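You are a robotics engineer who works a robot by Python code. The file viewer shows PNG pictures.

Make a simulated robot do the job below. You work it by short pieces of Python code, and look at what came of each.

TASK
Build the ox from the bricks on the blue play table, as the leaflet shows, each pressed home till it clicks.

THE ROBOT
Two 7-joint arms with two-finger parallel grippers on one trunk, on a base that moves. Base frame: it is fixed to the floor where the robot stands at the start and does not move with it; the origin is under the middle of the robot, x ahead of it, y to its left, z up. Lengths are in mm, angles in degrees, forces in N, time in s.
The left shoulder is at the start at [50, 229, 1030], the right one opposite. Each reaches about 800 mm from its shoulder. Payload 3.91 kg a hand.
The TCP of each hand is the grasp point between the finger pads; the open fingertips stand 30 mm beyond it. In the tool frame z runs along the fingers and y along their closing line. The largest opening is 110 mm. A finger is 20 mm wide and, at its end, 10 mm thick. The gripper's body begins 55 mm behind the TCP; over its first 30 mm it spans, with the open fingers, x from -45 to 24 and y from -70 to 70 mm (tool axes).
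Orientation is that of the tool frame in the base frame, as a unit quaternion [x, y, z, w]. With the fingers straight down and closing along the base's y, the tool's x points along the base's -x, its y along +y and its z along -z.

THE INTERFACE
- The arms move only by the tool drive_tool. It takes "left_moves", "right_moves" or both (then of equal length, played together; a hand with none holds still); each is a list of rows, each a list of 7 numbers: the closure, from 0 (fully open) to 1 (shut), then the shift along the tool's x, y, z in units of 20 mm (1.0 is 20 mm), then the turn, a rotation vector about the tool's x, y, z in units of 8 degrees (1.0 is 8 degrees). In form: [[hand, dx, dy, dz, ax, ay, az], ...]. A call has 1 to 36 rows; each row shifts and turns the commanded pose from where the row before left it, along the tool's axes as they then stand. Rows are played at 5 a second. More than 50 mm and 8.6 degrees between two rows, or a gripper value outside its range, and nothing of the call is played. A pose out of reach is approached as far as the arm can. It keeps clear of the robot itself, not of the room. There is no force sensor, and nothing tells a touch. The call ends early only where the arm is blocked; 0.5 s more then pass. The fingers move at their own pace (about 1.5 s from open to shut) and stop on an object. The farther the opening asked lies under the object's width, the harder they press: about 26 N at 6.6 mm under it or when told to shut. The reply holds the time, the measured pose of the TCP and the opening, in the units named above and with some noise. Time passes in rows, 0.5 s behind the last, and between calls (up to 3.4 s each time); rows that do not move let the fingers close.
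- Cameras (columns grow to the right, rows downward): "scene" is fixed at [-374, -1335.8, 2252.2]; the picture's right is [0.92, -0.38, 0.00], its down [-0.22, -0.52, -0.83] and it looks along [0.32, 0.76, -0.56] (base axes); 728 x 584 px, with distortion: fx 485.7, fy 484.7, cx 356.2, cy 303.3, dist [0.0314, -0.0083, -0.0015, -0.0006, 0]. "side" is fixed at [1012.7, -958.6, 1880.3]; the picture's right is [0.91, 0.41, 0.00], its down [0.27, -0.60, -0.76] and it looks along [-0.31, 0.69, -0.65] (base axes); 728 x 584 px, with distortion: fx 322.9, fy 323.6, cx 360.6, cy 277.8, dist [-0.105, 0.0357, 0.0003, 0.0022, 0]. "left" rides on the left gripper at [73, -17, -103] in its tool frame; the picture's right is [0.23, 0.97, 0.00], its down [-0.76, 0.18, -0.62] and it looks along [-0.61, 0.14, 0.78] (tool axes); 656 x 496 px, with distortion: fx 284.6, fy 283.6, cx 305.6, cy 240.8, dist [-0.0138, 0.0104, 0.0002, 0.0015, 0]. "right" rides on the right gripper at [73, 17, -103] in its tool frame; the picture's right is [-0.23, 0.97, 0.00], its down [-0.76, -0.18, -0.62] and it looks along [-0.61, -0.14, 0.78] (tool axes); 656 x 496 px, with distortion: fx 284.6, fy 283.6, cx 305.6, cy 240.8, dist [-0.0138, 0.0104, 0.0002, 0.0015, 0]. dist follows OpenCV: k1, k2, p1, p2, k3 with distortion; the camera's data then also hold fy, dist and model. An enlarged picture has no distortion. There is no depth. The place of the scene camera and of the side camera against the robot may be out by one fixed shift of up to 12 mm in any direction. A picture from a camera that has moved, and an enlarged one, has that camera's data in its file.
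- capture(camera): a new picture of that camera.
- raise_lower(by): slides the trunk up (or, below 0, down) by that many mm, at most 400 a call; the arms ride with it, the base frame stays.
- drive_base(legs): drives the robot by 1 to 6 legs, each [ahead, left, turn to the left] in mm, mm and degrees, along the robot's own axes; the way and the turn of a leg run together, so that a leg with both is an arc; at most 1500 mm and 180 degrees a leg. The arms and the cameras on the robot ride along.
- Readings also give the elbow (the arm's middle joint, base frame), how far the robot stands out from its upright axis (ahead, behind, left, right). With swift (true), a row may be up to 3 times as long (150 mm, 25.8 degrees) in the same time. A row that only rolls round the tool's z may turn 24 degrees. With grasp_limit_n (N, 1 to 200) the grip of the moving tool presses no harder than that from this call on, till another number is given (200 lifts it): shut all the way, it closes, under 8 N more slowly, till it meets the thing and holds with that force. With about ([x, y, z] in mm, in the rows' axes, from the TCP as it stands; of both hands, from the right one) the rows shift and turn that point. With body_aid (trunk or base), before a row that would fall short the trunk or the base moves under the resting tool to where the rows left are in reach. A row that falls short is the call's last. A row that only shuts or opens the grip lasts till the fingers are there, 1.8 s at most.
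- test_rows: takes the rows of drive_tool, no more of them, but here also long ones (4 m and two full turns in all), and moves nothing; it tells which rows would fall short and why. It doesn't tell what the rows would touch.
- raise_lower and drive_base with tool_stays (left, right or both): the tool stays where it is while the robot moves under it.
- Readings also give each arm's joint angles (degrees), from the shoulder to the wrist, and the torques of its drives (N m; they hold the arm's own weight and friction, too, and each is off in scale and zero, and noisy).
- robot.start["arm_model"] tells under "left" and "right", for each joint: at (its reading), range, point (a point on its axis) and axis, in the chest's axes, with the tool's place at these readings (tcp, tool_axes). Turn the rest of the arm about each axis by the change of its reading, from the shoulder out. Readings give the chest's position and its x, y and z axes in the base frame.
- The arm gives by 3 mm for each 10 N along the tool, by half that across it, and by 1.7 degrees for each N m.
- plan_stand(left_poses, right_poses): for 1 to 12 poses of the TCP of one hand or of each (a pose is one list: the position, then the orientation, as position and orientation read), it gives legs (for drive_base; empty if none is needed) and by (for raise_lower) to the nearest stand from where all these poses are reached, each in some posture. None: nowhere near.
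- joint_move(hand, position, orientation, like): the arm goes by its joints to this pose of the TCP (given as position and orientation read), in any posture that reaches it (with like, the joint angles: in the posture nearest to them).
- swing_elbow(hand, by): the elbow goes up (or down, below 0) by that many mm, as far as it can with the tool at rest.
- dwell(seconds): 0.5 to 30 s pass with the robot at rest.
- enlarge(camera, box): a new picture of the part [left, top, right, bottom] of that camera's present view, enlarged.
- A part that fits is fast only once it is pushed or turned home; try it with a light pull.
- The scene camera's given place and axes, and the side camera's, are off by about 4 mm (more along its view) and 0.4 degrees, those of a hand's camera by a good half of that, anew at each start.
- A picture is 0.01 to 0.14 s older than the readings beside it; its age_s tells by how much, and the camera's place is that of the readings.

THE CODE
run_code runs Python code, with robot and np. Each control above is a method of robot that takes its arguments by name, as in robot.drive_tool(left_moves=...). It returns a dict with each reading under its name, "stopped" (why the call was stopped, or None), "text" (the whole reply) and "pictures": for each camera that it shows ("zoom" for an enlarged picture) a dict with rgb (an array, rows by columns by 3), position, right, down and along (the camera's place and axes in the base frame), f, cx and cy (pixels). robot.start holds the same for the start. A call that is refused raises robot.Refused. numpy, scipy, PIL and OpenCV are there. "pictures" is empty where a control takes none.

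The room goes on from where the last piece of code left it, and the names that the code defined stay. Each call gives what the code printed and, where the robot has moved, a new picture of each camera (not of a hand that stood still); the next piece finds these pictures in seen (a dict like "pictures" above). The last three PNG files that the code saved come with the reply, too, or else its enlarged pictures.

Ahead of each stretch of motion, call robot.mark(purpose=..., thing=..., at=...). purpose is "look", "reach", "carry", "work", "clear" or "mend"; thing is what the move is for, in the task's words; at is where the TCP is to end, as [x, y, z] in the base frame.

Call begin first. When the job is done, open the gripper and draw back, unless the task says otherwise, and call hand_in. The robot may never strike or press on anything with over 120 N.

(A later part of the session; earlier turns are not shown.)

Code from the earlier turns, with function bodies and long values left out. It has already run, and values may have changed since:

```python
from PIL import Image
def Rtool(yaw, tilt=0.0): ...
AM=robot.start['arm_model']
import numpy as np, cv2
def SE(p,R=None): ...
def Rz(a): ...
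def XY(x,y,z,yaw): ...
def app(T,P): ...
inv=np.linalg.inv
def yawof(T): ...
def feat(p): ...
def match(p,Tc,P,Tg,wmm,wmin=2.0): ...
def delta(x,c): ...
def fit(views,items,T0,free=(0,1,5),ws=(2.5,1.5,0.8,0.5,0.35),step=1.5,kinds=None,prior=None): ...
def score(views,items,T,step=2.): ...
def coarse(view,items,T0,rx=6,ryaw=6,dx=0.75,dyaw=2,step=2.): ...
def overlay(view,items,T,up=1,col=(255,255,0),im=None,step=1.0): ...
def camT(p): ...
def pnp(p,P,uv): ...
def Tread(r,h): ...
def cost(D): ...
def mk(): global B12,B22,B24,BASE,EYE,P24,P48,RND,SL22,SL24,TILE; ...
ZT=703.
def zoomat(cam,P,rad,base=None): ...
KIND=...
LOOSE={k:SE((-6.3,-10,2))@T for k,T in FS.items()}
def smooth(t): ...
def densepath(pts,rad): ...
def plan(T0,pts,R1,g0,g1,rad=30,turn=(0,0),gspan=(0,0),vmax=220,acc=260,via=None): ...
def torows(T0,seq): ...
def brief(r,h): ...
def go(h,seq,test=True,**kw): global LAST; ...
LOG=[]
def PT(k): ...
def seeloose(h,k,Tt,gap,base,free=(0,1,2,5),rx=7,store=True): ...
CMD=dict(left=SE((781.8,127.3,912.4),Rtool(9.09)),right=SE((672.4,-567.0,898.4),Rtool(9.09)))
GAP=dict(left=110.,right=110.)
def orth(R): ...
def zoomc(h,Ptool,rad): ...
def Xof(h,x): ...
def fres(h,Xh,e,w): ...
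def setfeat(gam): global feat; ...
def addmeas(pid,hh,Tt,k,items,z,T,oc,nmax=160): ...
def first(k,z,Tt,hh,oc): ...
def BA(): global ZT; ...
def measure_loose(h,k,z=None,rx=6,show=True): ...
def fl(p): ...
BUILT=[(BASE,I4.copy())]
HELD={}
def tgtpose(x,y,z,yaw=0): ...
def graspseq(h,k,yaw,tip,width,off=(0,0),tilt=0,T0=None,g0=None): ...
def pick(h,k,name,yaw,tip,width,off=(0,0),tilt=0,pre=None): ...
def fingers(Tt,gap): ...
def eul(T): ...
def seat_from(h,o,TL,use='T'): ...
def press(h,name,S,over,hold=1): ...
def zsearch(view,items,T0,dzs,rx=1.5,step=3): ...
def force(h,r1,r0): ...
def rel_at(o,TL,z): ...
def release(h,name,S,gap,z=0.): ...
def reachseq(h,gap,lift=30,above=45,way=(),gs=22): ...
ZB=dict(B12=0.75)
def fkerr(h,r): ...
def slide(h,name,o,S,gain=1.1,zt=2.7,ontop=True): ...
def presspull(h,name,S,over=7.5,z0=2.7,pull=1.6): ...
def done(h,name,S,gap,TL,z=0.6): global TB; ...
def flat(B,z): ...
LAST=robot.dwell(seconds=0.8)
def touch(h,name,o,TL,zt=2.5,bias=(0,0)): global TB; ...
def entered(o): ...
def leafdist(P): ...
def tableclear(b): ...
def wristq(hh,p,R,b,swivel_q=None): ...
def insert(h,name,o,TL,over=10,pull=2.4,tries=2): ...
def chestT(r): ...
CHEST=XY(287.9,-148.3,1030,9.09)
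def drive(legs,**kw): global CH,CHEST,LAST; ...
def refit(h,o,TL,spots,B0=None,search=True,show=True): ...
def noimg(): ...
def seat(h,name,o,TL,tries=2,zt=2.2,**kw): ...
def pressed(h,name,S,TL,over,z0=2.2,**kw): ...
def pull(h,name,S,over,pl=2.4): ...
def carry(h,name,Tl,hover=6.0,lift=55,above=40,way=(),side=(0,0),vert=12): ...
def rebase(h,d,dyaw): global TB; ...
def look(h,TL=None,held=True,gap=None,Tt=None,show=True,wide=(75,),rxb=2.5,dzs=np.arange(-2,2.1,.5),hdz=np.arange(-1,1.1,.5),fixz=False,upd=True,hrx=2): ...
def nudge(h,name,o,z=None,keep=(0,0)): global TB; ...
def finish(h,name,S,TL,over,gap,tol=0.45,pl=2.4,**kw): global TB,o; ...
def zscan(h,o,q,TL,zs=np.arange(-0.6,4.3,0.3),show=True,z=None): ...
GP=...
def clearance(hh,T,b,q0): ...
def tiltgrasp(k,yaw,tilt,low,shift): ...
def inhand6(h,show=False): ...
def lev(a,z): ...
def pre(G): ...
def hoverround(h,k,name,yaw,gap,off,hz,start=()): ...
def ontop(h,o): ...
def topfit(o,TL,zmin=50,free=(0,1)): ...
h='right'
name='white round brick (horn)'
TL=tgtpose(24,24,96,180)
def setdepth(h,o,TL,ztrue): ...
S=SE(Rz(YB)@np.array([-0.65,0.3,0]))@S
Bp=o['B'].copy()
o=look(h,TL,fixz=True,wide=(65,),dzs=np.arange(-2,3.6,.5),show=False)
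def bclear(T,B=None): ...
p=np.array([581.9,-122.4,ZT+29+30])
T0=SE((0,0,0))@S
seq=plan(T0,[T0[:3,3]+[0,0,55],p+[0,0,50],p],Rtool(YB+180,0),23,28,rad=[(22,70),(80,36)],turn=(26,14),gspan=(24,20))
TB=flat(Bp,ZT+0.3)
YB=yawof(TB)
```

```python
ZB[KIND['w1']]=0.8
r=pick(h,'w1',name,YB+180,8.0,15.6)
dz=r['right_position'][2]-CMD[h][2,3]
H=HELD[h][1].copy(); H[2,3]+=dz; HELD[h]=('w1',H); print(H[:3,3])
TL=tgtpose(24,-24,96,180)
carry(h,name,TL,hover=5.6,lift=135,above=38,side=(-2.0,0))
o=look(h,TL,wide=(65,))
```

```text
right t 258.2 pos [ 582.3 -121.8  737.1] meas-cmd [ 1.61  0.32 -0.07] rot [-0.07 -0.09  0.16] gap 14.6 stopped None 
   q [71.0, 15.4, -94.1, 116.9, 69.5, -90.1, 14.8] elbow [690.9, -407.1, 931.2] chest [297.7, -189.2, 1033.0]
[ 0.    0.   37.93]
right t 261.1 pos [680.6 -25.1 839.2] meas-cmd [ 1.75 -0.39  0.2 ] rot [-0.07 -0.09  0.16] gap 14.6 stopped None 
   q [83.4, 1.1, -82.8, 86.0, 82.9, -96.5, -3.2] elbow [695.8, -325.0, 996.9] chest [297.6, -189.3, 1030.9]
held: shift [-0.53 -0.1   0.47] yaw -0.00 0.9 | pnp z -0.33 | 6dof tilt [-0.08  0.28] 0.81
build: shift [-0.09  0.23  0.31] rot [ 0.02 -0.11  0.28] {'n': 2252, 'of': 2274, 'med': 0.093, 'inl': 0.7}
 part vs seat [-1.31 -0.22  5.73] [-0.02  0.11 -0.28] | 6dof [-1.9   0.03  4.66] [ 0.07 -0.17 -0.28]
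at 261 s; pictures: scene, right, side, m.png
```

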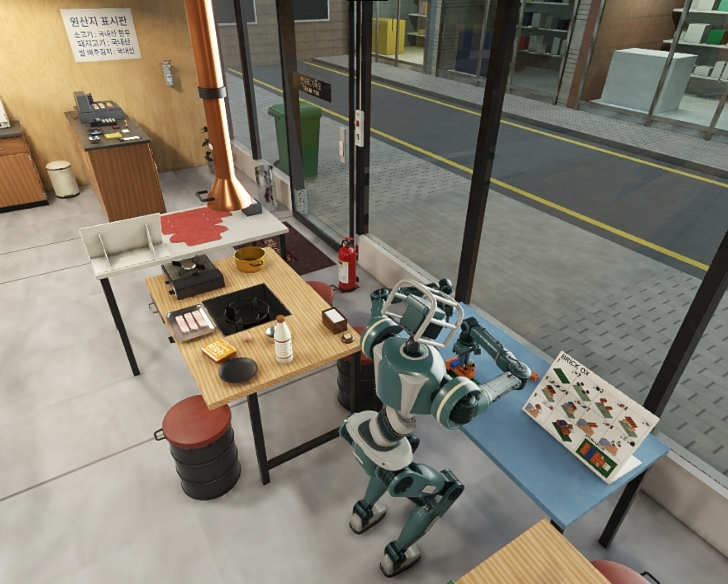

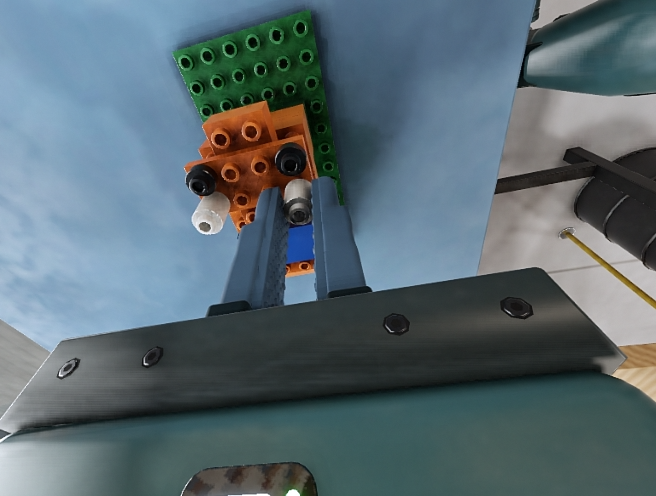

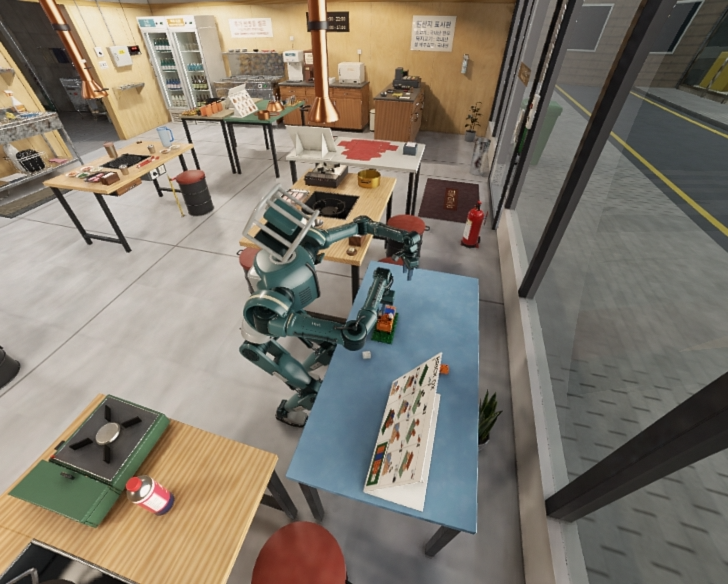

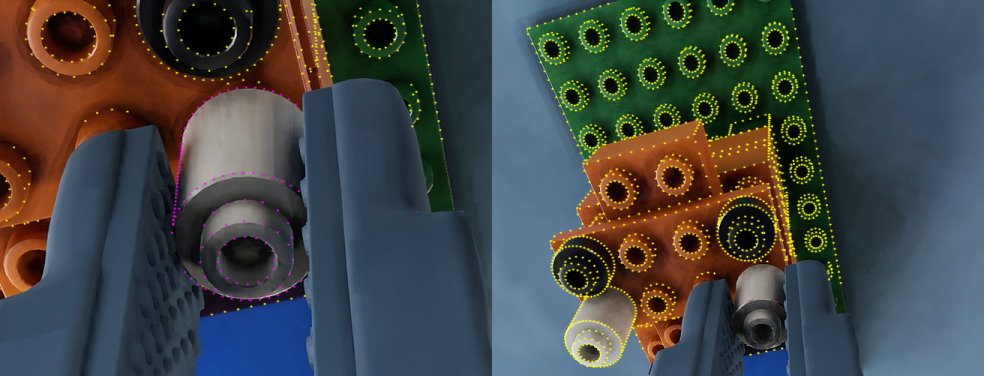

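```python
r0=LAST
S=touch(h,name,o,TL,zt=2.5,bias=(-0.25,-0.05))
o=look(h,TL,fixz=True,wide=(65,))
```

```text
right t 262.2 pos [682.1 -25.  834.9] meas-cmd [ 2.9   0.73 -0.87] rot [-0.07 -0.09  0.16] gap 14.6 stopped None 
   q [83.1, 1.3, -82.9, 86.2, 82.7, -96.3, -3.3] elbow [692.8, -325.7, 995.2] chest [297.5, -189.3, 1030.9]
held: shift [0. 0. 0.] yaw -0.00 0.85 | pnp z -0.69 | 6dof tilt [-0.18  1.48] 0.74
build: shift [-0.13 -0.09 -0.81] rot [ 0.02 -0.02 -0.04] {'n': 2246, 'of': 2266, 'med': 0.099, 'inl': 0.69}
 part vs seat [-0.08  0.09  3.31] [-0.04  0.13 -0.25] | 6dof [-1.03  0.52  1.28] [ 0.14 -1.36 -0.25]
at 262 s; pictures: scene, side, m.png
```

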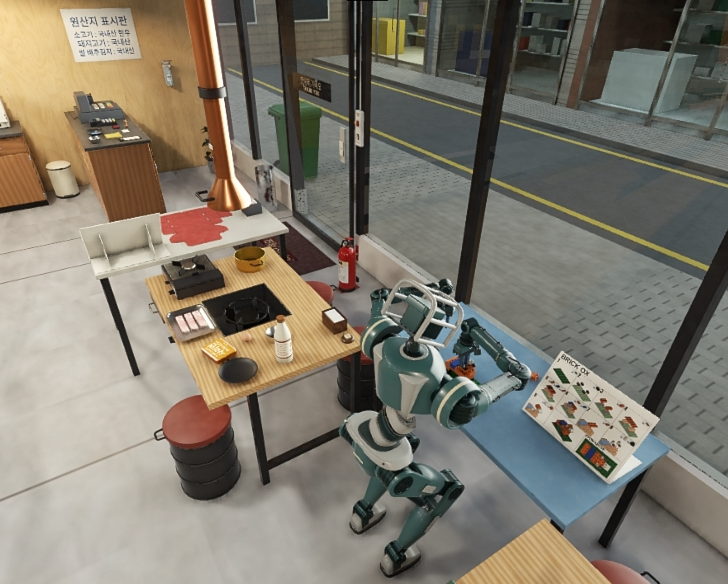

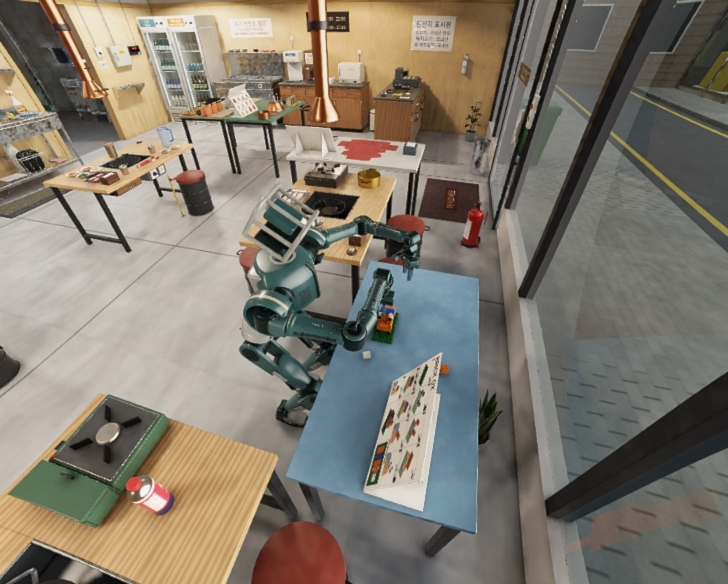

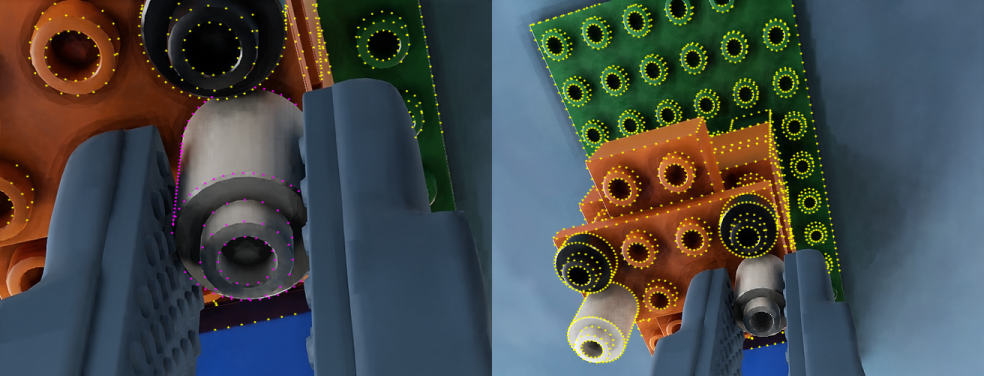

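```python
TB=o['B']; o=pressed(h,name,S,TL,4.2,z0=2.5,fixz=True,wide=(65,),show=False)
assert abs(o['E'][2,3])<0.5
Bp=o['B'].copy(); TB=Bp
pull(h,name,S,4.2,pl=2.6)
o=look(h,TL,fixz=True,wide=(65,),dzs=np.arange(-2,3.6,.5))
```

```text
right t 263.1 pos [681.3 -27.1 830.7] meas-cmd [ 2.1  -1.37  1.63] rot [-0.07 -0.09  0.16] gap 14.6 stopped None 
   q [82.7, 1.3, -83.2, 86.1, 82.3, -96.0, -3.3] elbow [696.6, -323.1, 995.9] chest [297.3, -189.4, 1031.0]
force [ 0.16  0.15 -6.83]
held: shift [-0.03  0.01  0.  ] yaw -0.00 0.86 | pnp z -0.69 | 6dof tilt [-0.08  1.52] 0.7
build: shift [ 0.27 -0.02  1.41] rot [-0.02  0.    0.08] {'n': 2288, 'of': 2305, 'med': 0.097, 'inl': 0.7}
 part vs seat [-0.37  0.03 -0.61] [-0.01  0.12 -0.33] | 6dof [-1.29  0.44 -2.59] [ 0.07 -1.4  -0.33]
Traceback (most recent call last):
  File "code120", line 2, in <module>
    assert abs(o['E'][2,3])<0.5
           ^^^^^^^^^^^^^^^^^^^^
AssertionError
at 263 s; pictures: scene, right, side, m.png
```

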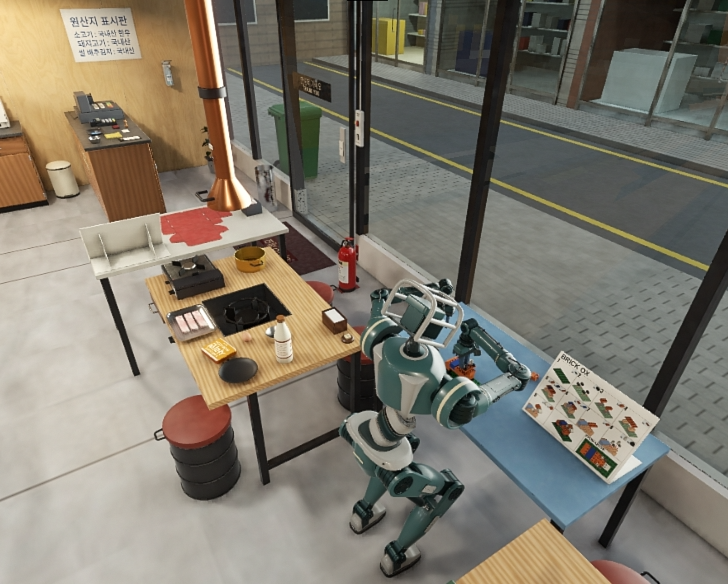

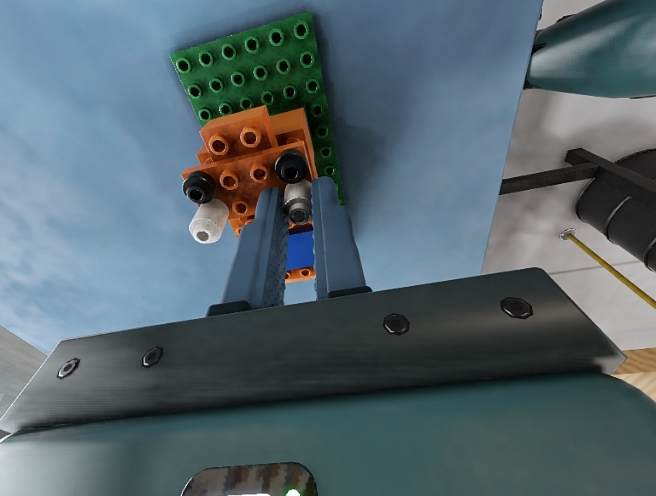

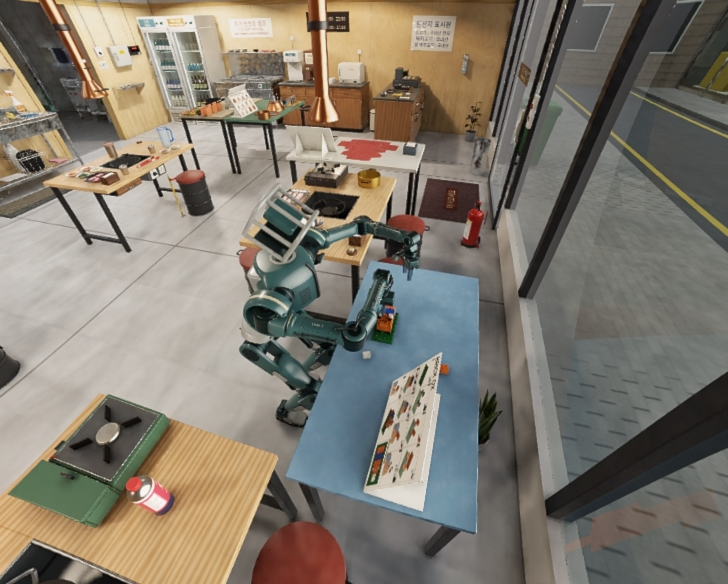

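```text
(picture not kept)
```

```python
Bp=o['B'].copy(); TB=Bp
pull(h,name,S,4.2,pl=3.0)
o=look(h,TL,fixz=True,wide=(65,),dzs=np.arange(-2,3.6,.5))
```

```text
right t 264.1 pos [680.5 -25.8 835.3] meas-cmd [ 1.3  -0.07 -0.97] rot [-0.09  0.07  0.16] gap 14.6 stopped None 
   q [83.1, 1.3, -83.7, 85.9, 82.7, -95.6, -3.4] elbow [694.8, -324.2, 997.9] chest [298.3, -189.4, 1034.6]
held: shift [-0.01  0.    0.  ] yaw -0.00 0.8 | pnp z -0.59 | 6dof tilt [-0.3   0.55] 0.76
build: shift [ 1.12 -1.    2.43] rot [-0.24 -0.2  -0.07] {'n': 2075, 'of': 2258, 'med': 0.121, 'inl': 0.56}
 part vs seat [-1.11  0.65 -0.22] [ 0.23  0.33 -0.25] | 6dof [-1.75  0.96 -1.41] [ 0.53 -0.22 -0.26]
at 264 s; pictures: scene, right, side, m.png
```

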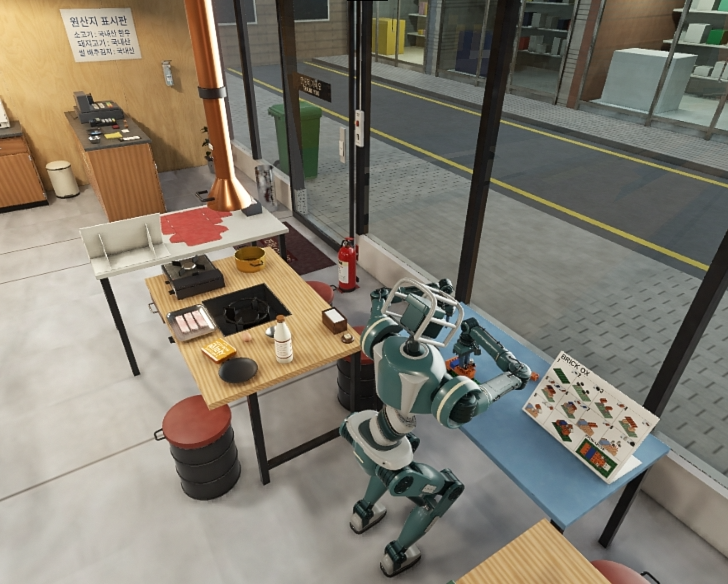

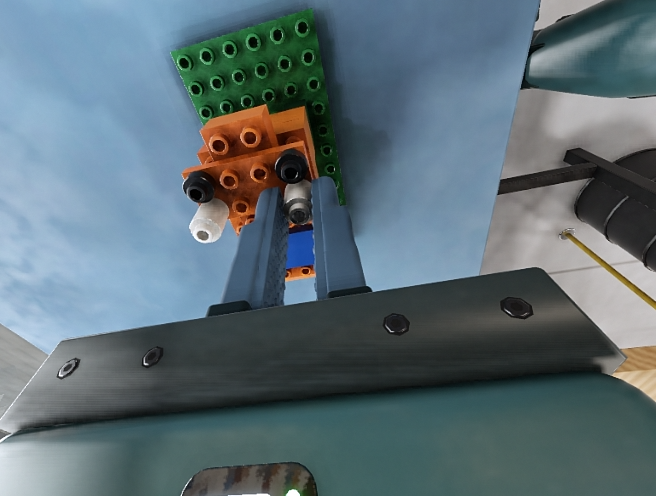

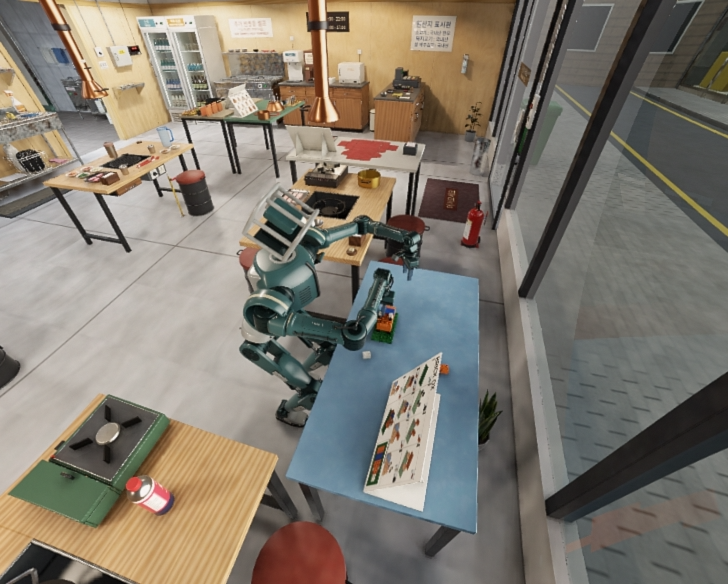

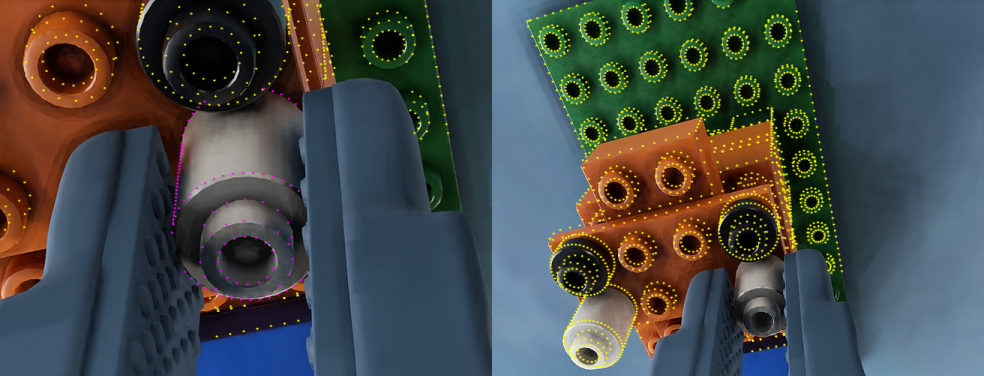

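```python
qL=np.array(LAST['left_joint angles']); qR=np.array(LAST['right_joint angles']); print(qL,AM['left']['range'], LAST['stands out'])
TBf=flat(Bp,ZT+0.3)
pb=app(TBf,[[32,0,96+38]])[0]; ps=app(TBf,[[60,0,89.6+36]])[0]
for b in [(405,-200,0,0),(400,-170,0,0),(390,-230,-5,0)]:
    print(b)
    for hh,q0,nm,p,ya in [('left',qL,'b22',(1012,-122.3,737),18.2),('left',qL,'b22 up',(1012,-122.3,800),18.2),('left',qL,'b22',(1012,-122.3,737),-71.8),('left',qL,'seat',pb,9.6),('left',qL,'wsl',(685,-185,735),-60.8),('left',qL,'wsl',(685,-185,735),119.2),('left',qL,'sseat',ps,-80.4),('left',qL,'sseat',ps,99.6),
        ('right',qR,'wsl',(685,-185,735),-60.8),('right',qR,'sseat',ps,99.6)]:
        q,e,cl,W=clearance(hh,SE(p,Rtool(ya,0)),b,q0); print('  ',hh,nm,ya,np.round(q),np.round(e,2),cl,np.round(W[3]))
```

```text
[  79.8   54.8  -71.4   89.6   83.9 -100.1   61.4] [[-66.0, 170.0], [-23.0, 147.0], [-147.0, 147.0], [2.0, 144.0], [-164.0, 164.0], [-115.0, 115.0], [-172.0, 172.0]] [548.0, 295.0, 539.0, 295.0]
(405, -200, 0, 0)
   left b22 18.2 [ 76.   5. -80.  40.  74. -85.  53.] 0.0 [71, 76, 69, 61] [757.  34. 959.]
   left b22 up 18.2 [ 83.   7. -84.  45.  81. -89.  56.] 0.01 [44, 74, 64, 53] [763.  47. 996.]
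   left b22 -71.8 [ 77.   5. -83.  40.  77. -84. -36.] 0.0 [57, 76, 69, 165] [758.  35. 963.]
   left seat 9.6 [ 74.  52. -75. 138.  85. -99.  94.] 0.0 [217, 302, 271, 321] [653. 262. 979.]
   left wsl -60.8 [ 68.  19. -93. 122.  68. -93.  42.] 0.0 [117, 205, 165, 246] [733. 112. 919.]
   left wsl 119.2 [   7.    7.  -46.  123.   12. -112.  169.] 77.52 [139, 198, 165, 127] [506.  50. 724.]
   left sseat -80.4 [ 76.  46. -79. 135.  84. -98.   7.] 0.0 [201, 279, 246, 332] [678. 239. 978.]
   left sseat 99.6 [  45.   44.  -48.  133.   72. -112.  169.] 44.52 [222, 281, 246, 204] [632. 232. 875.]
   right wsl -60.8 [  47.   11.  -74.  117.   53. -112.  154.] 0.0 [117, 165, 165, 232] [ 684. -468.  824.]
   right sseat 99.6 [ 82. -10. -86.  93.  82. -96.   3.] 0.0 [222, 178, 246, 226] [ 754. -354.  988.]
(400, -170, 0, 0)
   left b22 18.2 [ 77.  -3. -80.  30.  75. -84.  51.] 0.0 [71, 76, 69, 61] [751.  23. 964.]
   left b22 up 18.2 [ 84.  -0. -84.  36.  82. -89.  54.] 0.0 [44, 74, 64, 53] [ 759.   39. 1000.]
   left b22 -71.8 [ 78.  -3. -83.  30.  77. -83. -39.] 0.0 [57, 76, 69, 165] [752.  23. 966.]
   left seat 9.6 [  75.   45.  -75.  135.   85. -100.   98.] 0.0 [217, 302, 271, 321] [676. 264. 973.]
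   left wsl -60.8 [ 69.  13. -93. 117.  68. -93.  42.] 0.0 [117, 205, 165, 246] [735. 111. 919.]
   left wsl 119.2 [   8.   -0.  -48.  117.    7. -112.  169.] 77.04 [139, 195, 165, 127] [505.  42. 725.]
   left sseat -80.4 [ 77.  39. -80. 132.  83. -98.  11.] 0.0 [201, 279, 246, 332] [697. 240. 975.]
   left sseat 99.6 [  47.   38.  -51.  129.   70. -112.  169.] 55.78 [222, 278, 246, 204] [644. 237. 866.]
   right wsl -60.8 [  46.   16.  -72.  121.   53. -112.  151.] 0.0 [117, 176, 165, 232] [ 672. -468.  824.]
   right sseat 99.6 [ 82.  -5. -86.  99.  82. -96.   3.] 0.0 [222, 177, 246, 226] [ 754. -354.  986.]
(390, -230, -5, 0)
   left b22 18.2 [ 75.  16. -79.  48.  75. -85.  54.] 0.0 [71, 76, 69, 61] [758.  37. 956.]
   left b22 up 18.2 [ 82.  18. -82.  52.  81. -90.  56.] 0.0 [44, 74, 64, 53] [763.  47. 992.]
   left b22 -71.8 [ 76.  17. -82.  48.  78. -84. -36.] 0.0 [57, 76, 69, 165] [760.  37. 962.]
   left seat 9.6 [ 73.  66. -74. 140.  87. -96.  87.] 0.0 [217, 302, 271, 321] [621. 257. 994.]
   left wsl -60.8 [ 68.  31. -91. 127.  67. -92.  41.] 0.0 [117, 205, 165, 246] [726. 113. 924.]
   left wsl 119.2 [   5.   15.  -38.  128.   18. -112.  169.] 74.63 [139, 202, 165, 127] [507.  58. 730.]
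   left sseat -80.4 [ 74.  60. -77. 138.  84. -96.   2.] 0.0 [201, 279, 246, 332] [650. 235. 987.]
   left sseat 99.6 [  39.   53.  -39.  137.   75. -112.  169.] 28.4 [222, 282, 246, 204] [616. 221. 887.]
   right wsl -60.8 [  48.    1.  -74.  106.   50. -112.  147.] 0.0 [117, 189, 165, 232] [ 653. -467.  825.]
   right sseat 99.6 [ 87. -20. -90.  80.  87. -90.  -5.] 3.46 [222, 217, 246, 226] [ 714. -363. 1013.]
at 264 s; pictures: none, as the robot has not moved
```

```python
last=None
for e in LOG:
    r=e[2]; s_=np.array(r['robot x, y, heading'])
    if last is None or np.abs(s_-last).max()>15: print(r['time'],s_,round(tableclear(np.r_[s_,0])))
    last=s_
for b in [(405,-200,0,0),(400,-170,0,0),(390,-230,-5,0),(385,-180,0,0),(395,-200,0,0)]: print(b,round(tableclear(np.array(b))))
z=robot.enlarge(camera='side',box=[230,230,410,440]); Image.fromarray(z['pictures']['zoom']['rgb']).save('a.png')
z=robot.enlarge(camera='scene',box=[320,340,560,584]); Image.fromarray(z['pictures']['zoom']['rgb']).save('b.png')
```

```text
5.1 [ 287.2 -154.9    9.4] 208
97.0 [ 404.4 -164.5    9.2] 94
180.3 [ 408.9 -271.7   -4.7] 76
189.8 [ 296.4 -192.3   12.1] 199
(405, -200, 0, 0) 79
(400, -170, 0, 0) 79
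(390, -230, -5, 0) 87
(385, -180, 0, 0) 95
(395, -200, 0, 0) 89
at 264 s; pictures: a.png, b.png
```

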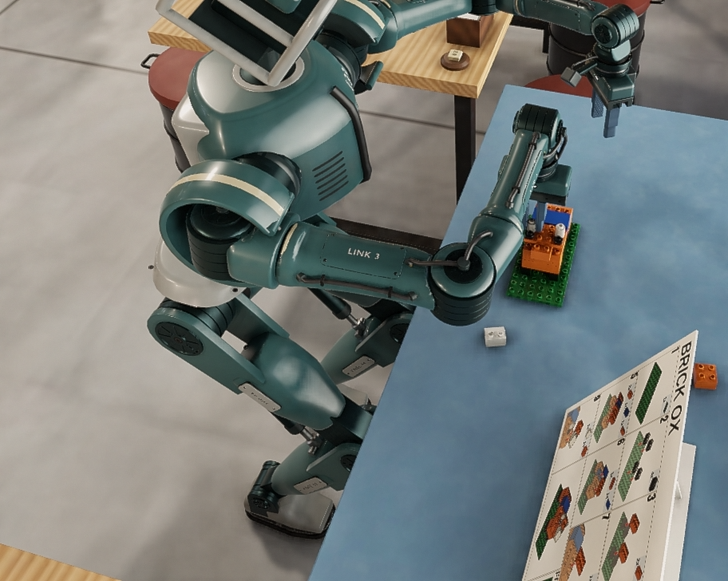

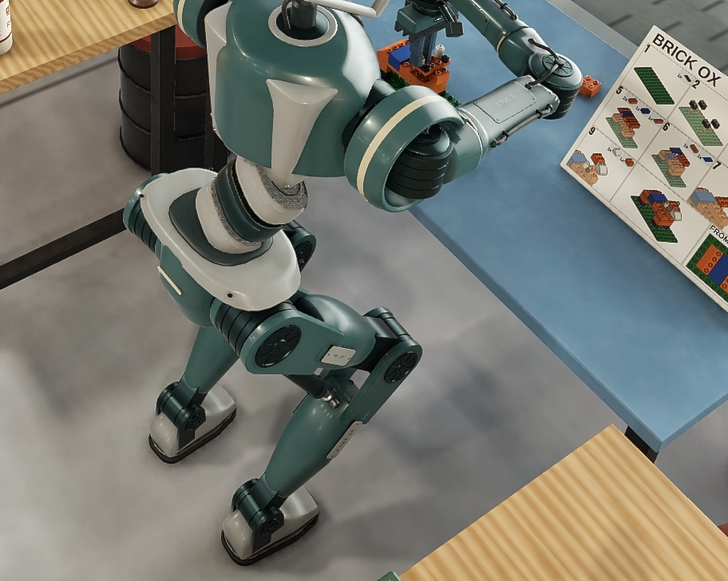

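```python
TB=flat(Bp,ZT+0.1); YB=yawof(TB); print(TB[:3,3],YB)
NB=(395,-188,0,0); N=XY(NB[0],NB[1],1030,NB[2])
Pk=CHEST@inv(N)@SE((690,-450,880),Rtool(60,0)); print(Pk[:3,3])
q,e,cl,W=clearance('right',SE((690,-450,880),Rtool(60,0)),NB,qR); print(np.round(q),e,cl,W[3], tableclear(np.array(NB)))
for p,ya in [((1012,-122.3,737),18.2),(pb,9.6),(ps,-80.4)]:
    q,e,cl,W=clearance('left',SE(p,Rtool(ya,0)),NB,qL); print(np.round(q),e,cl)
done(h,name,S,23,TL,z=0.6)
robot.mark(purpose='clear',thing=name,at=fl(Pk[:3,3]))
seq=plan(CMD[h],[CMD[h][:3,3]+[0,0,58],Pk[:3,3]],Pk[:3,:3],GAP[h],48,rad=[(26,70)],turn=(30,0),gspan=(30,0))
r=go(h,seq)
```

```text
[698.96   0.97 699.27] -80.0211867679013
[ 640.47 -383.54  880.  ]
[ 86.  75. -76. 139.  97. -98.   5.] 0.000255505461670824 [184, 284, 241, 307] [ 546.12 -710.7  1028.08] 86.787
[ 77.  -1. -80.  31.  75. -84.  49.] 0.0009154753051266307 [71, 76, 69, 61]
[ 74.  49. -75. 135.  85. -99.  94.] 0.0001659792492357727 [217, 302, 271, 321]
[ 76.  43. -79. 132.  84. -98.   8.] 0.00013263618935963536 [201, 279, 246, 332]
right t 264.8 pos [682.2 -26.4 833.3] meas-cmd [ 3.   -0.67 -0.57] rot [-0.07 -0.09  0.16] gap 22.8 stopped None 
   q [82.9, 1.3, -83.8, 85.9, 82.5, -95.4, -3.4] elbow [692.0, -324.6, 997.7] chest [298.2, -189.4, 1034.6]
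right t 268.1 pos [ 642.3 -383.8  880.7] meas-cmd [ 1.83 -0.26  0.7 ] rot [-0.16  0.03 -0.01] gap 48.0 stopped None 
   q [80.2, 74.4, -70.7, 139.0, 96.0, -98.5, 4.7] elbow [557.7, -669.7, 1024.3] chest [298.1, -189.3, 1034.9]
at 268 s; pictures: scene, right, side
```

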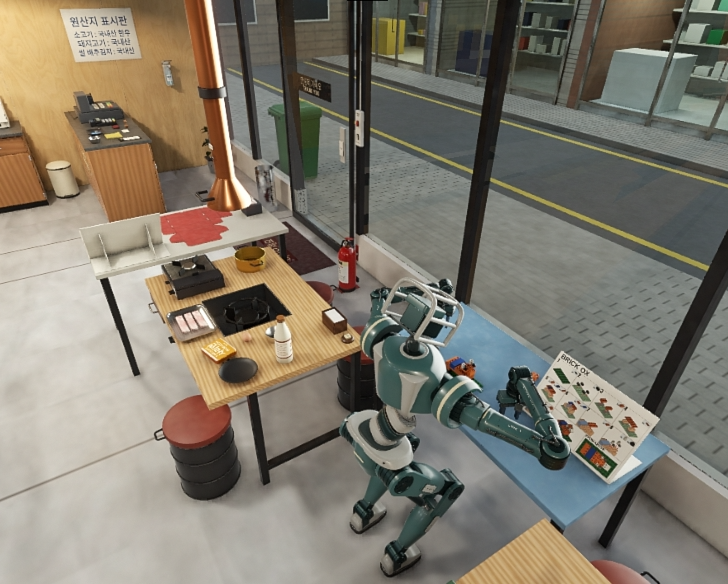

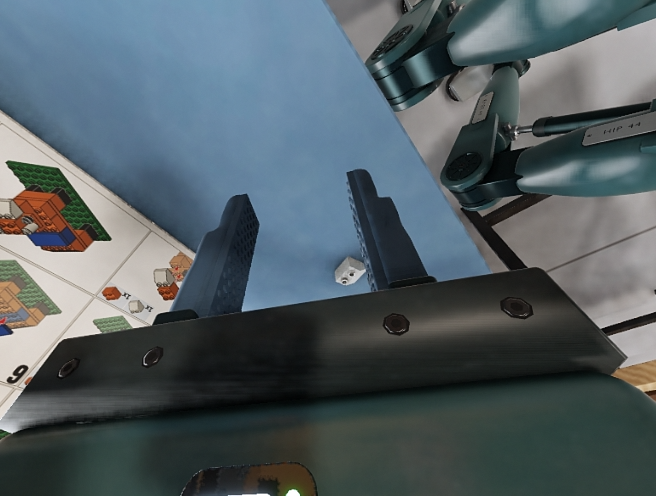

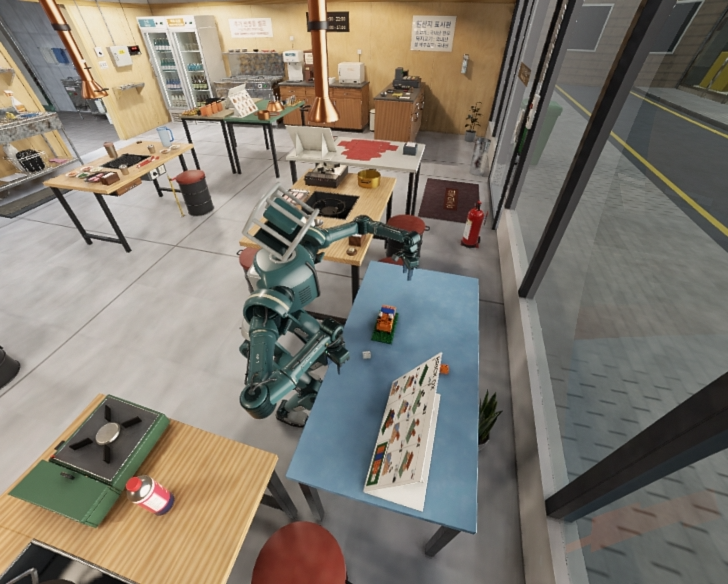

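```python
d=Rz(6.1)@Rz(-12.2)@np.r_[np.array(NB[:2])-CHEST[:2,3],0]; print(d)
name='orange 2x2 brick'
robot.mark(purpose='reach',thing=name,at=[1012.0,-122.3,737.0])
r=drive([[round(float(d[0]),1),round(float(d[1]),1),-12.2]])
print(CMD['left'][:3,3],CMD['right'][:3,3],CHEST[:3,3],yawof(CHEST))
```

```text
[97.77 -8.79  0.  ]
{'stopped': None, 'time': 269.5, 'chest position': [396.0, -188.7, 1035.6], 'chest axes': [[1.0, 0.0011, -0.0003], [-0.0011, 1.0, 0.0], [0.0003, 0.0, 1.0]], 'left_position': [895.6, 139.0, 865.6], 'right_position': [692.1, -450.3, 879.7], 'robot x, y, heading': [395.0, -184.8, 0.0]}
[[ 396.   -188.7  1035.6 ]
 [ 392.77 -187.41 1030.6 ]
 [ 393.26 -186.94 1031.  ]
 [ 396.81 -188.62 1029.7 ]
 [ 395.6  -189.23 1029.2 ]]
[897.72 138.23 865.  ] [ 690.18 -449.86  880.  ] [ 394.89 -188.18 1030.  ] 0.06302533204418148
at 269 s; pictures: scene, right, left, side
```

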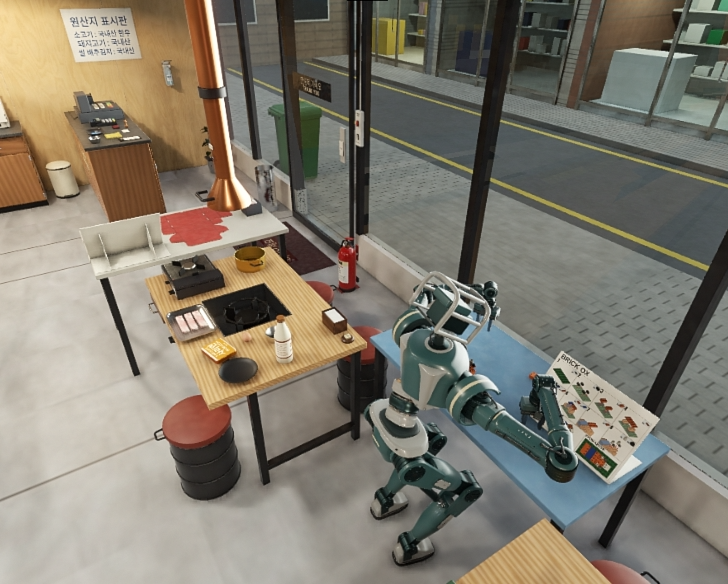

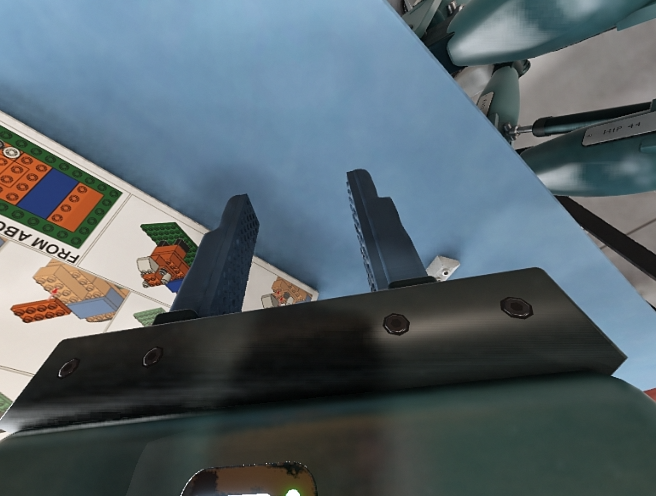

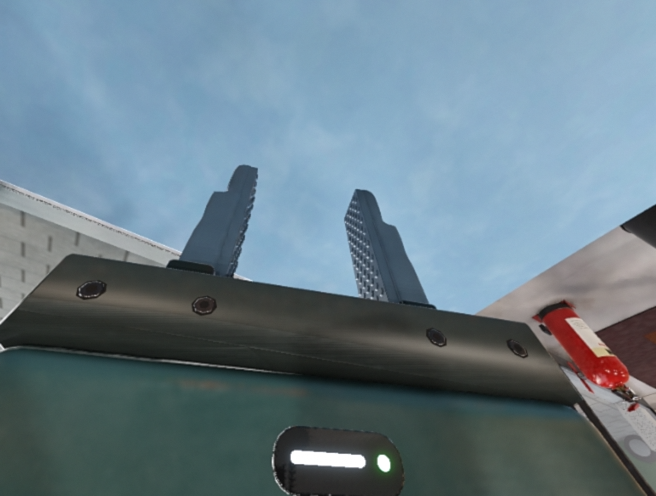

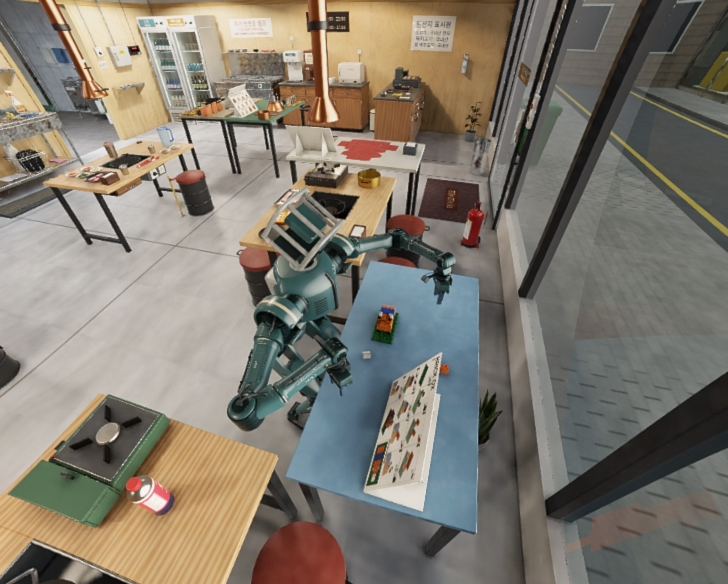

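```python
h='left'
CMD['left'][:3,3]+=[-1.9,0.9,0]; TB[:3,3]+=[2.3,0,0]
b=(394.9,-188.2,0.06,0); qL=np.array(LAST['left_joint angles'])
G,T=graspseq(h,'b22',18.2,30,31.6); p=G[:3,3]
seq=plan(CMD[h],[p+[0,6,26],p],G[:3,:3],GAP[h],48,rad=[(80,20)],turn=(0,14))
q=qL; mins=[]
for T_,g in seq:
    q,e,cl,W=clearance(h,T_,b,q); mins.append(cl)
print(np.min(mins,0),np.round(q),len(seq)); assert np.min(mins)>35
robot.mark(purpose='reach',thing=name,at=fl(p))
r=go(h,seq+[seq[-1]])
T,v=measure_loose(h,'b22')
```

```text
[59 72 65 57] [ 79.   0. -80.  33.  75. -86.  51.] 11
left t 272.8 pos [1012.6 -120.9  759.5] meas-cmd [0.6  1.4  0.33] rot [ 0.17 -0.32 -0.33] gap 48.0 stopped None 
   q [77.5, 0.4, -77.0, 33.9, 72.1, -86.4, 51.1] elbow [751.4, 24.0, 976.4] chest [396.8, -187.3, 1036.3]
b22 [1010.45 -123.27  699.17] 17.93 {'n': 324, 'of': 324, 'med': 0.056, 'inl': 0.83} moved [-1.55 -0.97] | free z [1010.71 -123.14  698.44] {'n': 322, 'of': 324, 'med': 0.033, 'inl': 0.94}
at 273 s; pictures: scene, left, side, m.png
```

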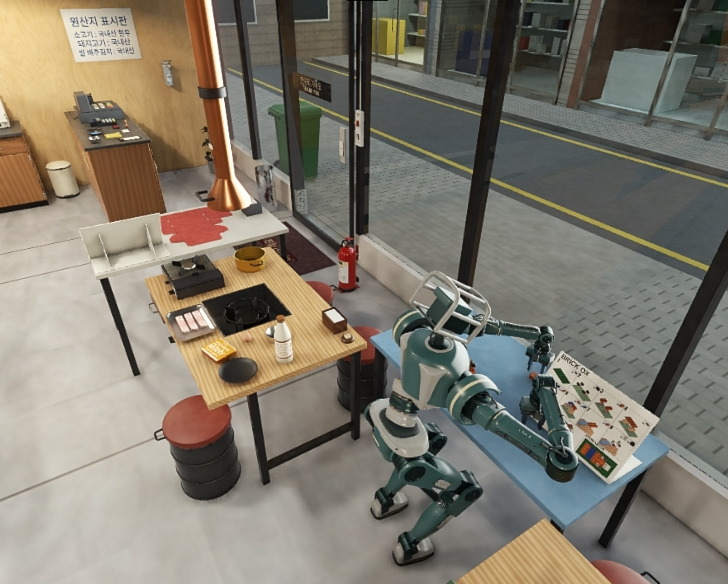

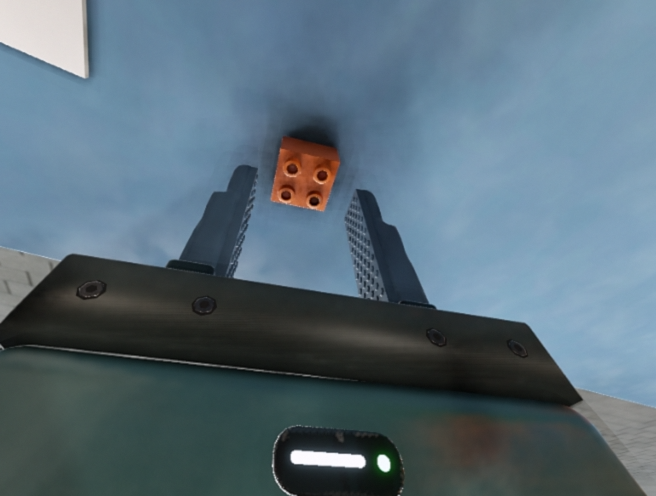

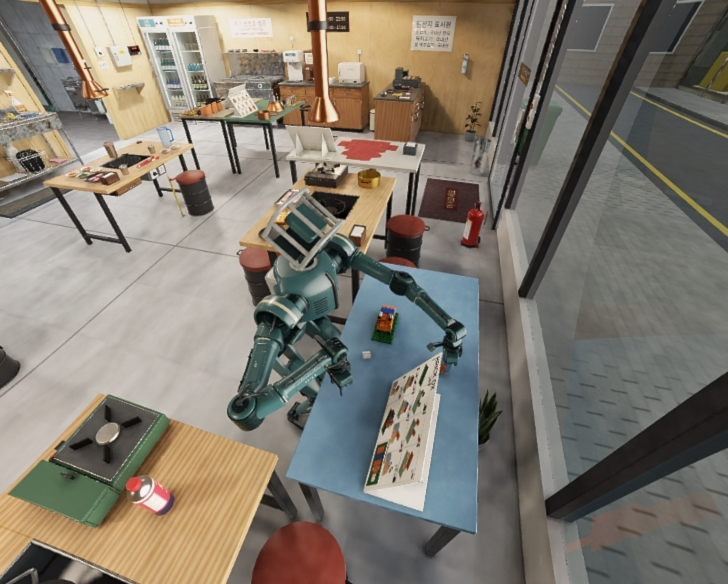

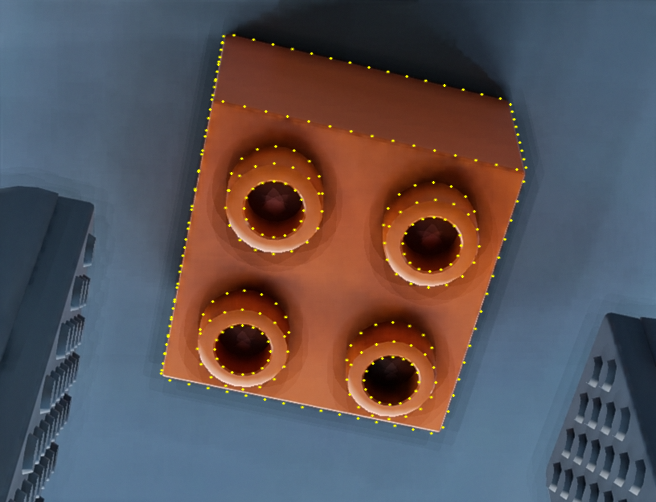

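```python
print(LOOSE['b22'][:3,3],yawof(LOOSE['b22']))
def carryseq(h,Tl,H,T0,gap,hover,lift,above,way=(),side=(0,0),vert=12):
    G=SE((0,0,hover))@TB@SE((side[0],side[1],0))@Tl@inv(H); p=G[:3,3]; p0=T0[:3,3]; up=SE((0,0,4))@G
    return plan(T0,[p0+[0,0,lift],*way,p+[0,0,above],up[:3,3]],G[:3,:3],gap,gap,rad=[(lift-18,70)]+[(120,120)]*len(way)+[(70,above-4-vert)],turn=(20,vert+10))
ya=yawof(LOOSE['b22']); G,T=graspseq(h,'b22',ya,4.5,31.6); H=inv(G)@T
TL=tgtpose(32,0,96,90); way=[np.array([860.,-40,885])]
seq=carryseq(h,TL,H,G,22.6,hover=23,lift=42,above=34,way=way,vert=8)
q=np.array(LAST['left_joint angles']); out=[]
for T_,g in seq:
    q,e,cl,W=clearance(h,T_,b,q); out.append(cl); print(np.round(app(inv(TB)@T_@H,[[0,0,0]])[0]),cl,round(q[3]))
```

```text
[1010.45 -123.27  699.17] 17.929183734650294
[176. 283.   7.] [67, 73, 67, 59] 32
[175. 282.  25.] [59, 71, 64, 56] 35
[165. 269.  48.] [48, 77, 69, 64] 47
[146. 246.  72.] [57, 96, 85, 88] 62
[123. 217.  95.] [82, 127, 109, 124] 75
[101. 186. 117.] [107, 161, 137, 163] 87
[ 80. 152. 134.] [130, 196, 169, 203] 98
[ 63. 115. 147.] [155, 231, 203, 243] 108
[ 50.  74. 152.] [182, 264, 234, 280] 118
[ 41.  36. 151.] [206, 291, 260, 310] 126
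[ 34.   9. 144.] [223, 309, 277, 329] 132
[ 32.   0. 130.] [225, 312, 279, 331] 135
[ 32.   0. 123.] [223, 309, 277, 328] 135
at 273 s; pictures: none, as the robot has not moved
```

```python
r=pick(h,'b22',name,ya,4.5,31.6)
carry(h,name,TL,hover=24.5,lift=42,above=32,way=way,vert=8)
o=look(h,TL,wide=(80,),rxb=4,dzs=np.arange(-2.5,2.6,.5))
```

```text
left t 274.5 pos [1011.8 -122.8  735.7] meas-cmd [1.35 0.47 2.03] rot [ 0.17 -0.32 -0.02] gap 30.7 stopped None 
   q [75.2, -0.6, -77.1, 31.8, 71.1, -83.8, 49.7] elbow [745.4, 18.8, 963.8] chest [396.8, -187.2, 1036.3]
left t 278.0 pos [705.9 -31.7 854.6] meas-cmd [-0.9  -1.15  0.33] rot [ 0.25 -0.21 -0.35] gap 30.7 stopped None 
   q [78.9, 49.2, -75.4, 135.3, 89.1, -99.2, 95.4] elbow [660.0, 262.0, 994.0] chest [396.5, -187.6, 1033.0]
held: shift [ 1.21 -0.1  -0.37] yaw 0.17 0.84 | pnp z -0.57 | 6dof tilt [-0.16  0.6 ] 0.83
build: shift [-1.31  0.2   0.01] rot [-0.28  0.3  -0.57] {'n': 3358, 'of': 3403, 'med': 0.1, 'inl': 0.64}
 part vs seat [ 0.78  0.74 24.29] [ 0.28 -0.3   0.73] | 6dof [ 0.79  0.77 23.97] [-0.31 -0.46  0.7 ]
at 278 s; pictures: scene, left, side, m.png
```

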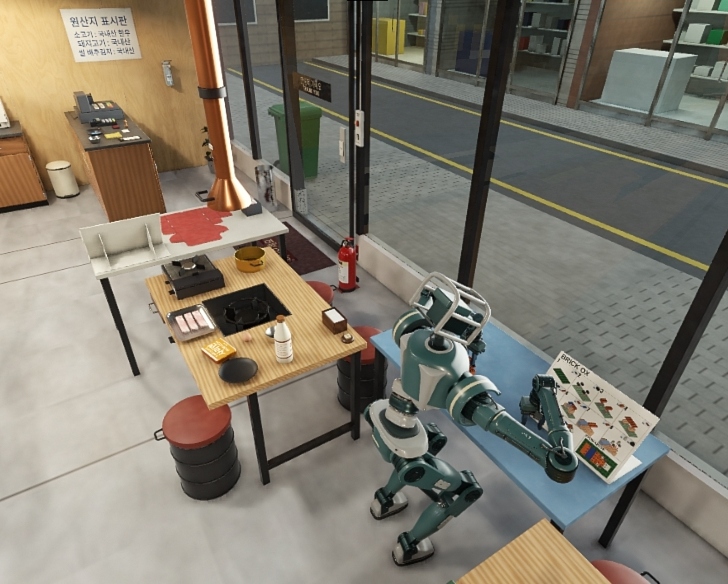

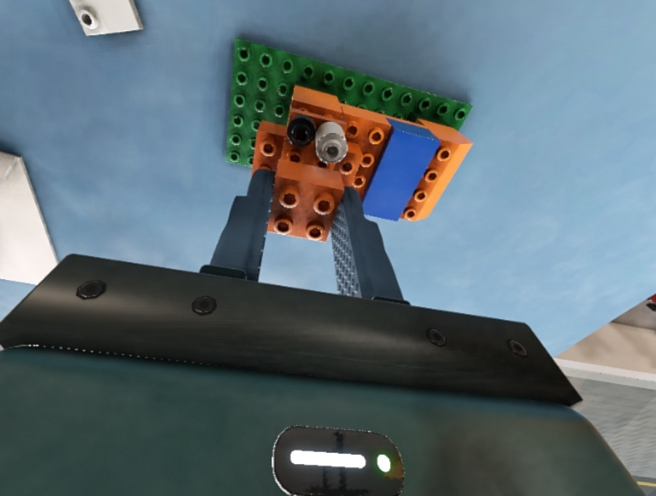

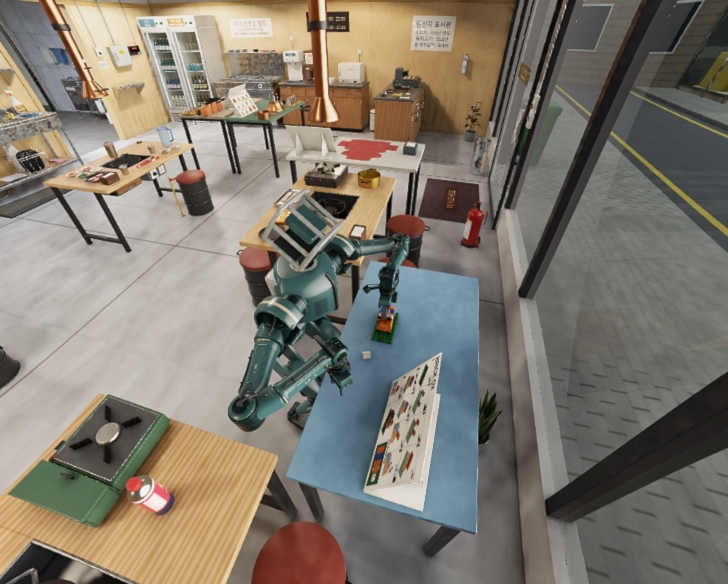

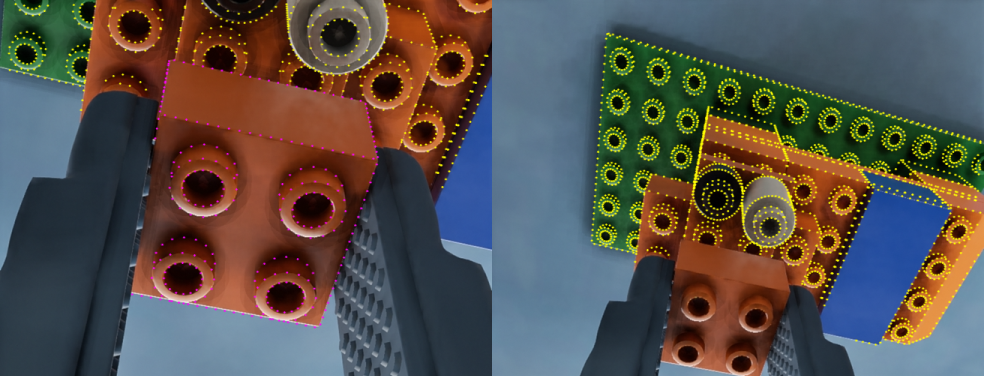

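```python
nudge(h,name,o,z=20.6)
o=look(h,TL,wide=(70,))
```

```text
left t 278.7 pos [705.7 -30.8 849.9] meas-cmd [-0.24 -0.92 -0.68] rot [ 0.25 -0.21 -0.16] gap 30.7 stopped None 
   q [78.4, 49.4, -75.7, 135.4, 88.3, -98.9, 94.2] elbow [662.4, 259.9, 993.7] chest [396.5, -187.7, 1033.0]
held: shift [ 0.07  0.02 -0.17] yaw -0.06 0.78 | pnp z -0.37 | 6dof tilt [-0.16  0.56] 0.79
build: shift [ 0.36 -0.85 -0.37] rot [-0.04  0.03  0.24] {'n': 3052, 'of': 3082, 'med': 0.091, 'inl': 0.71}
 part vs seat [-0.43  0.74 20.81] [ 0.32 -0.33 -0.3 ] | 6dof [-0.42  0.75 20.54] [-0.24 -0.48 -0.37]
at 279 s; pictures: scene, left, side, m.png
```

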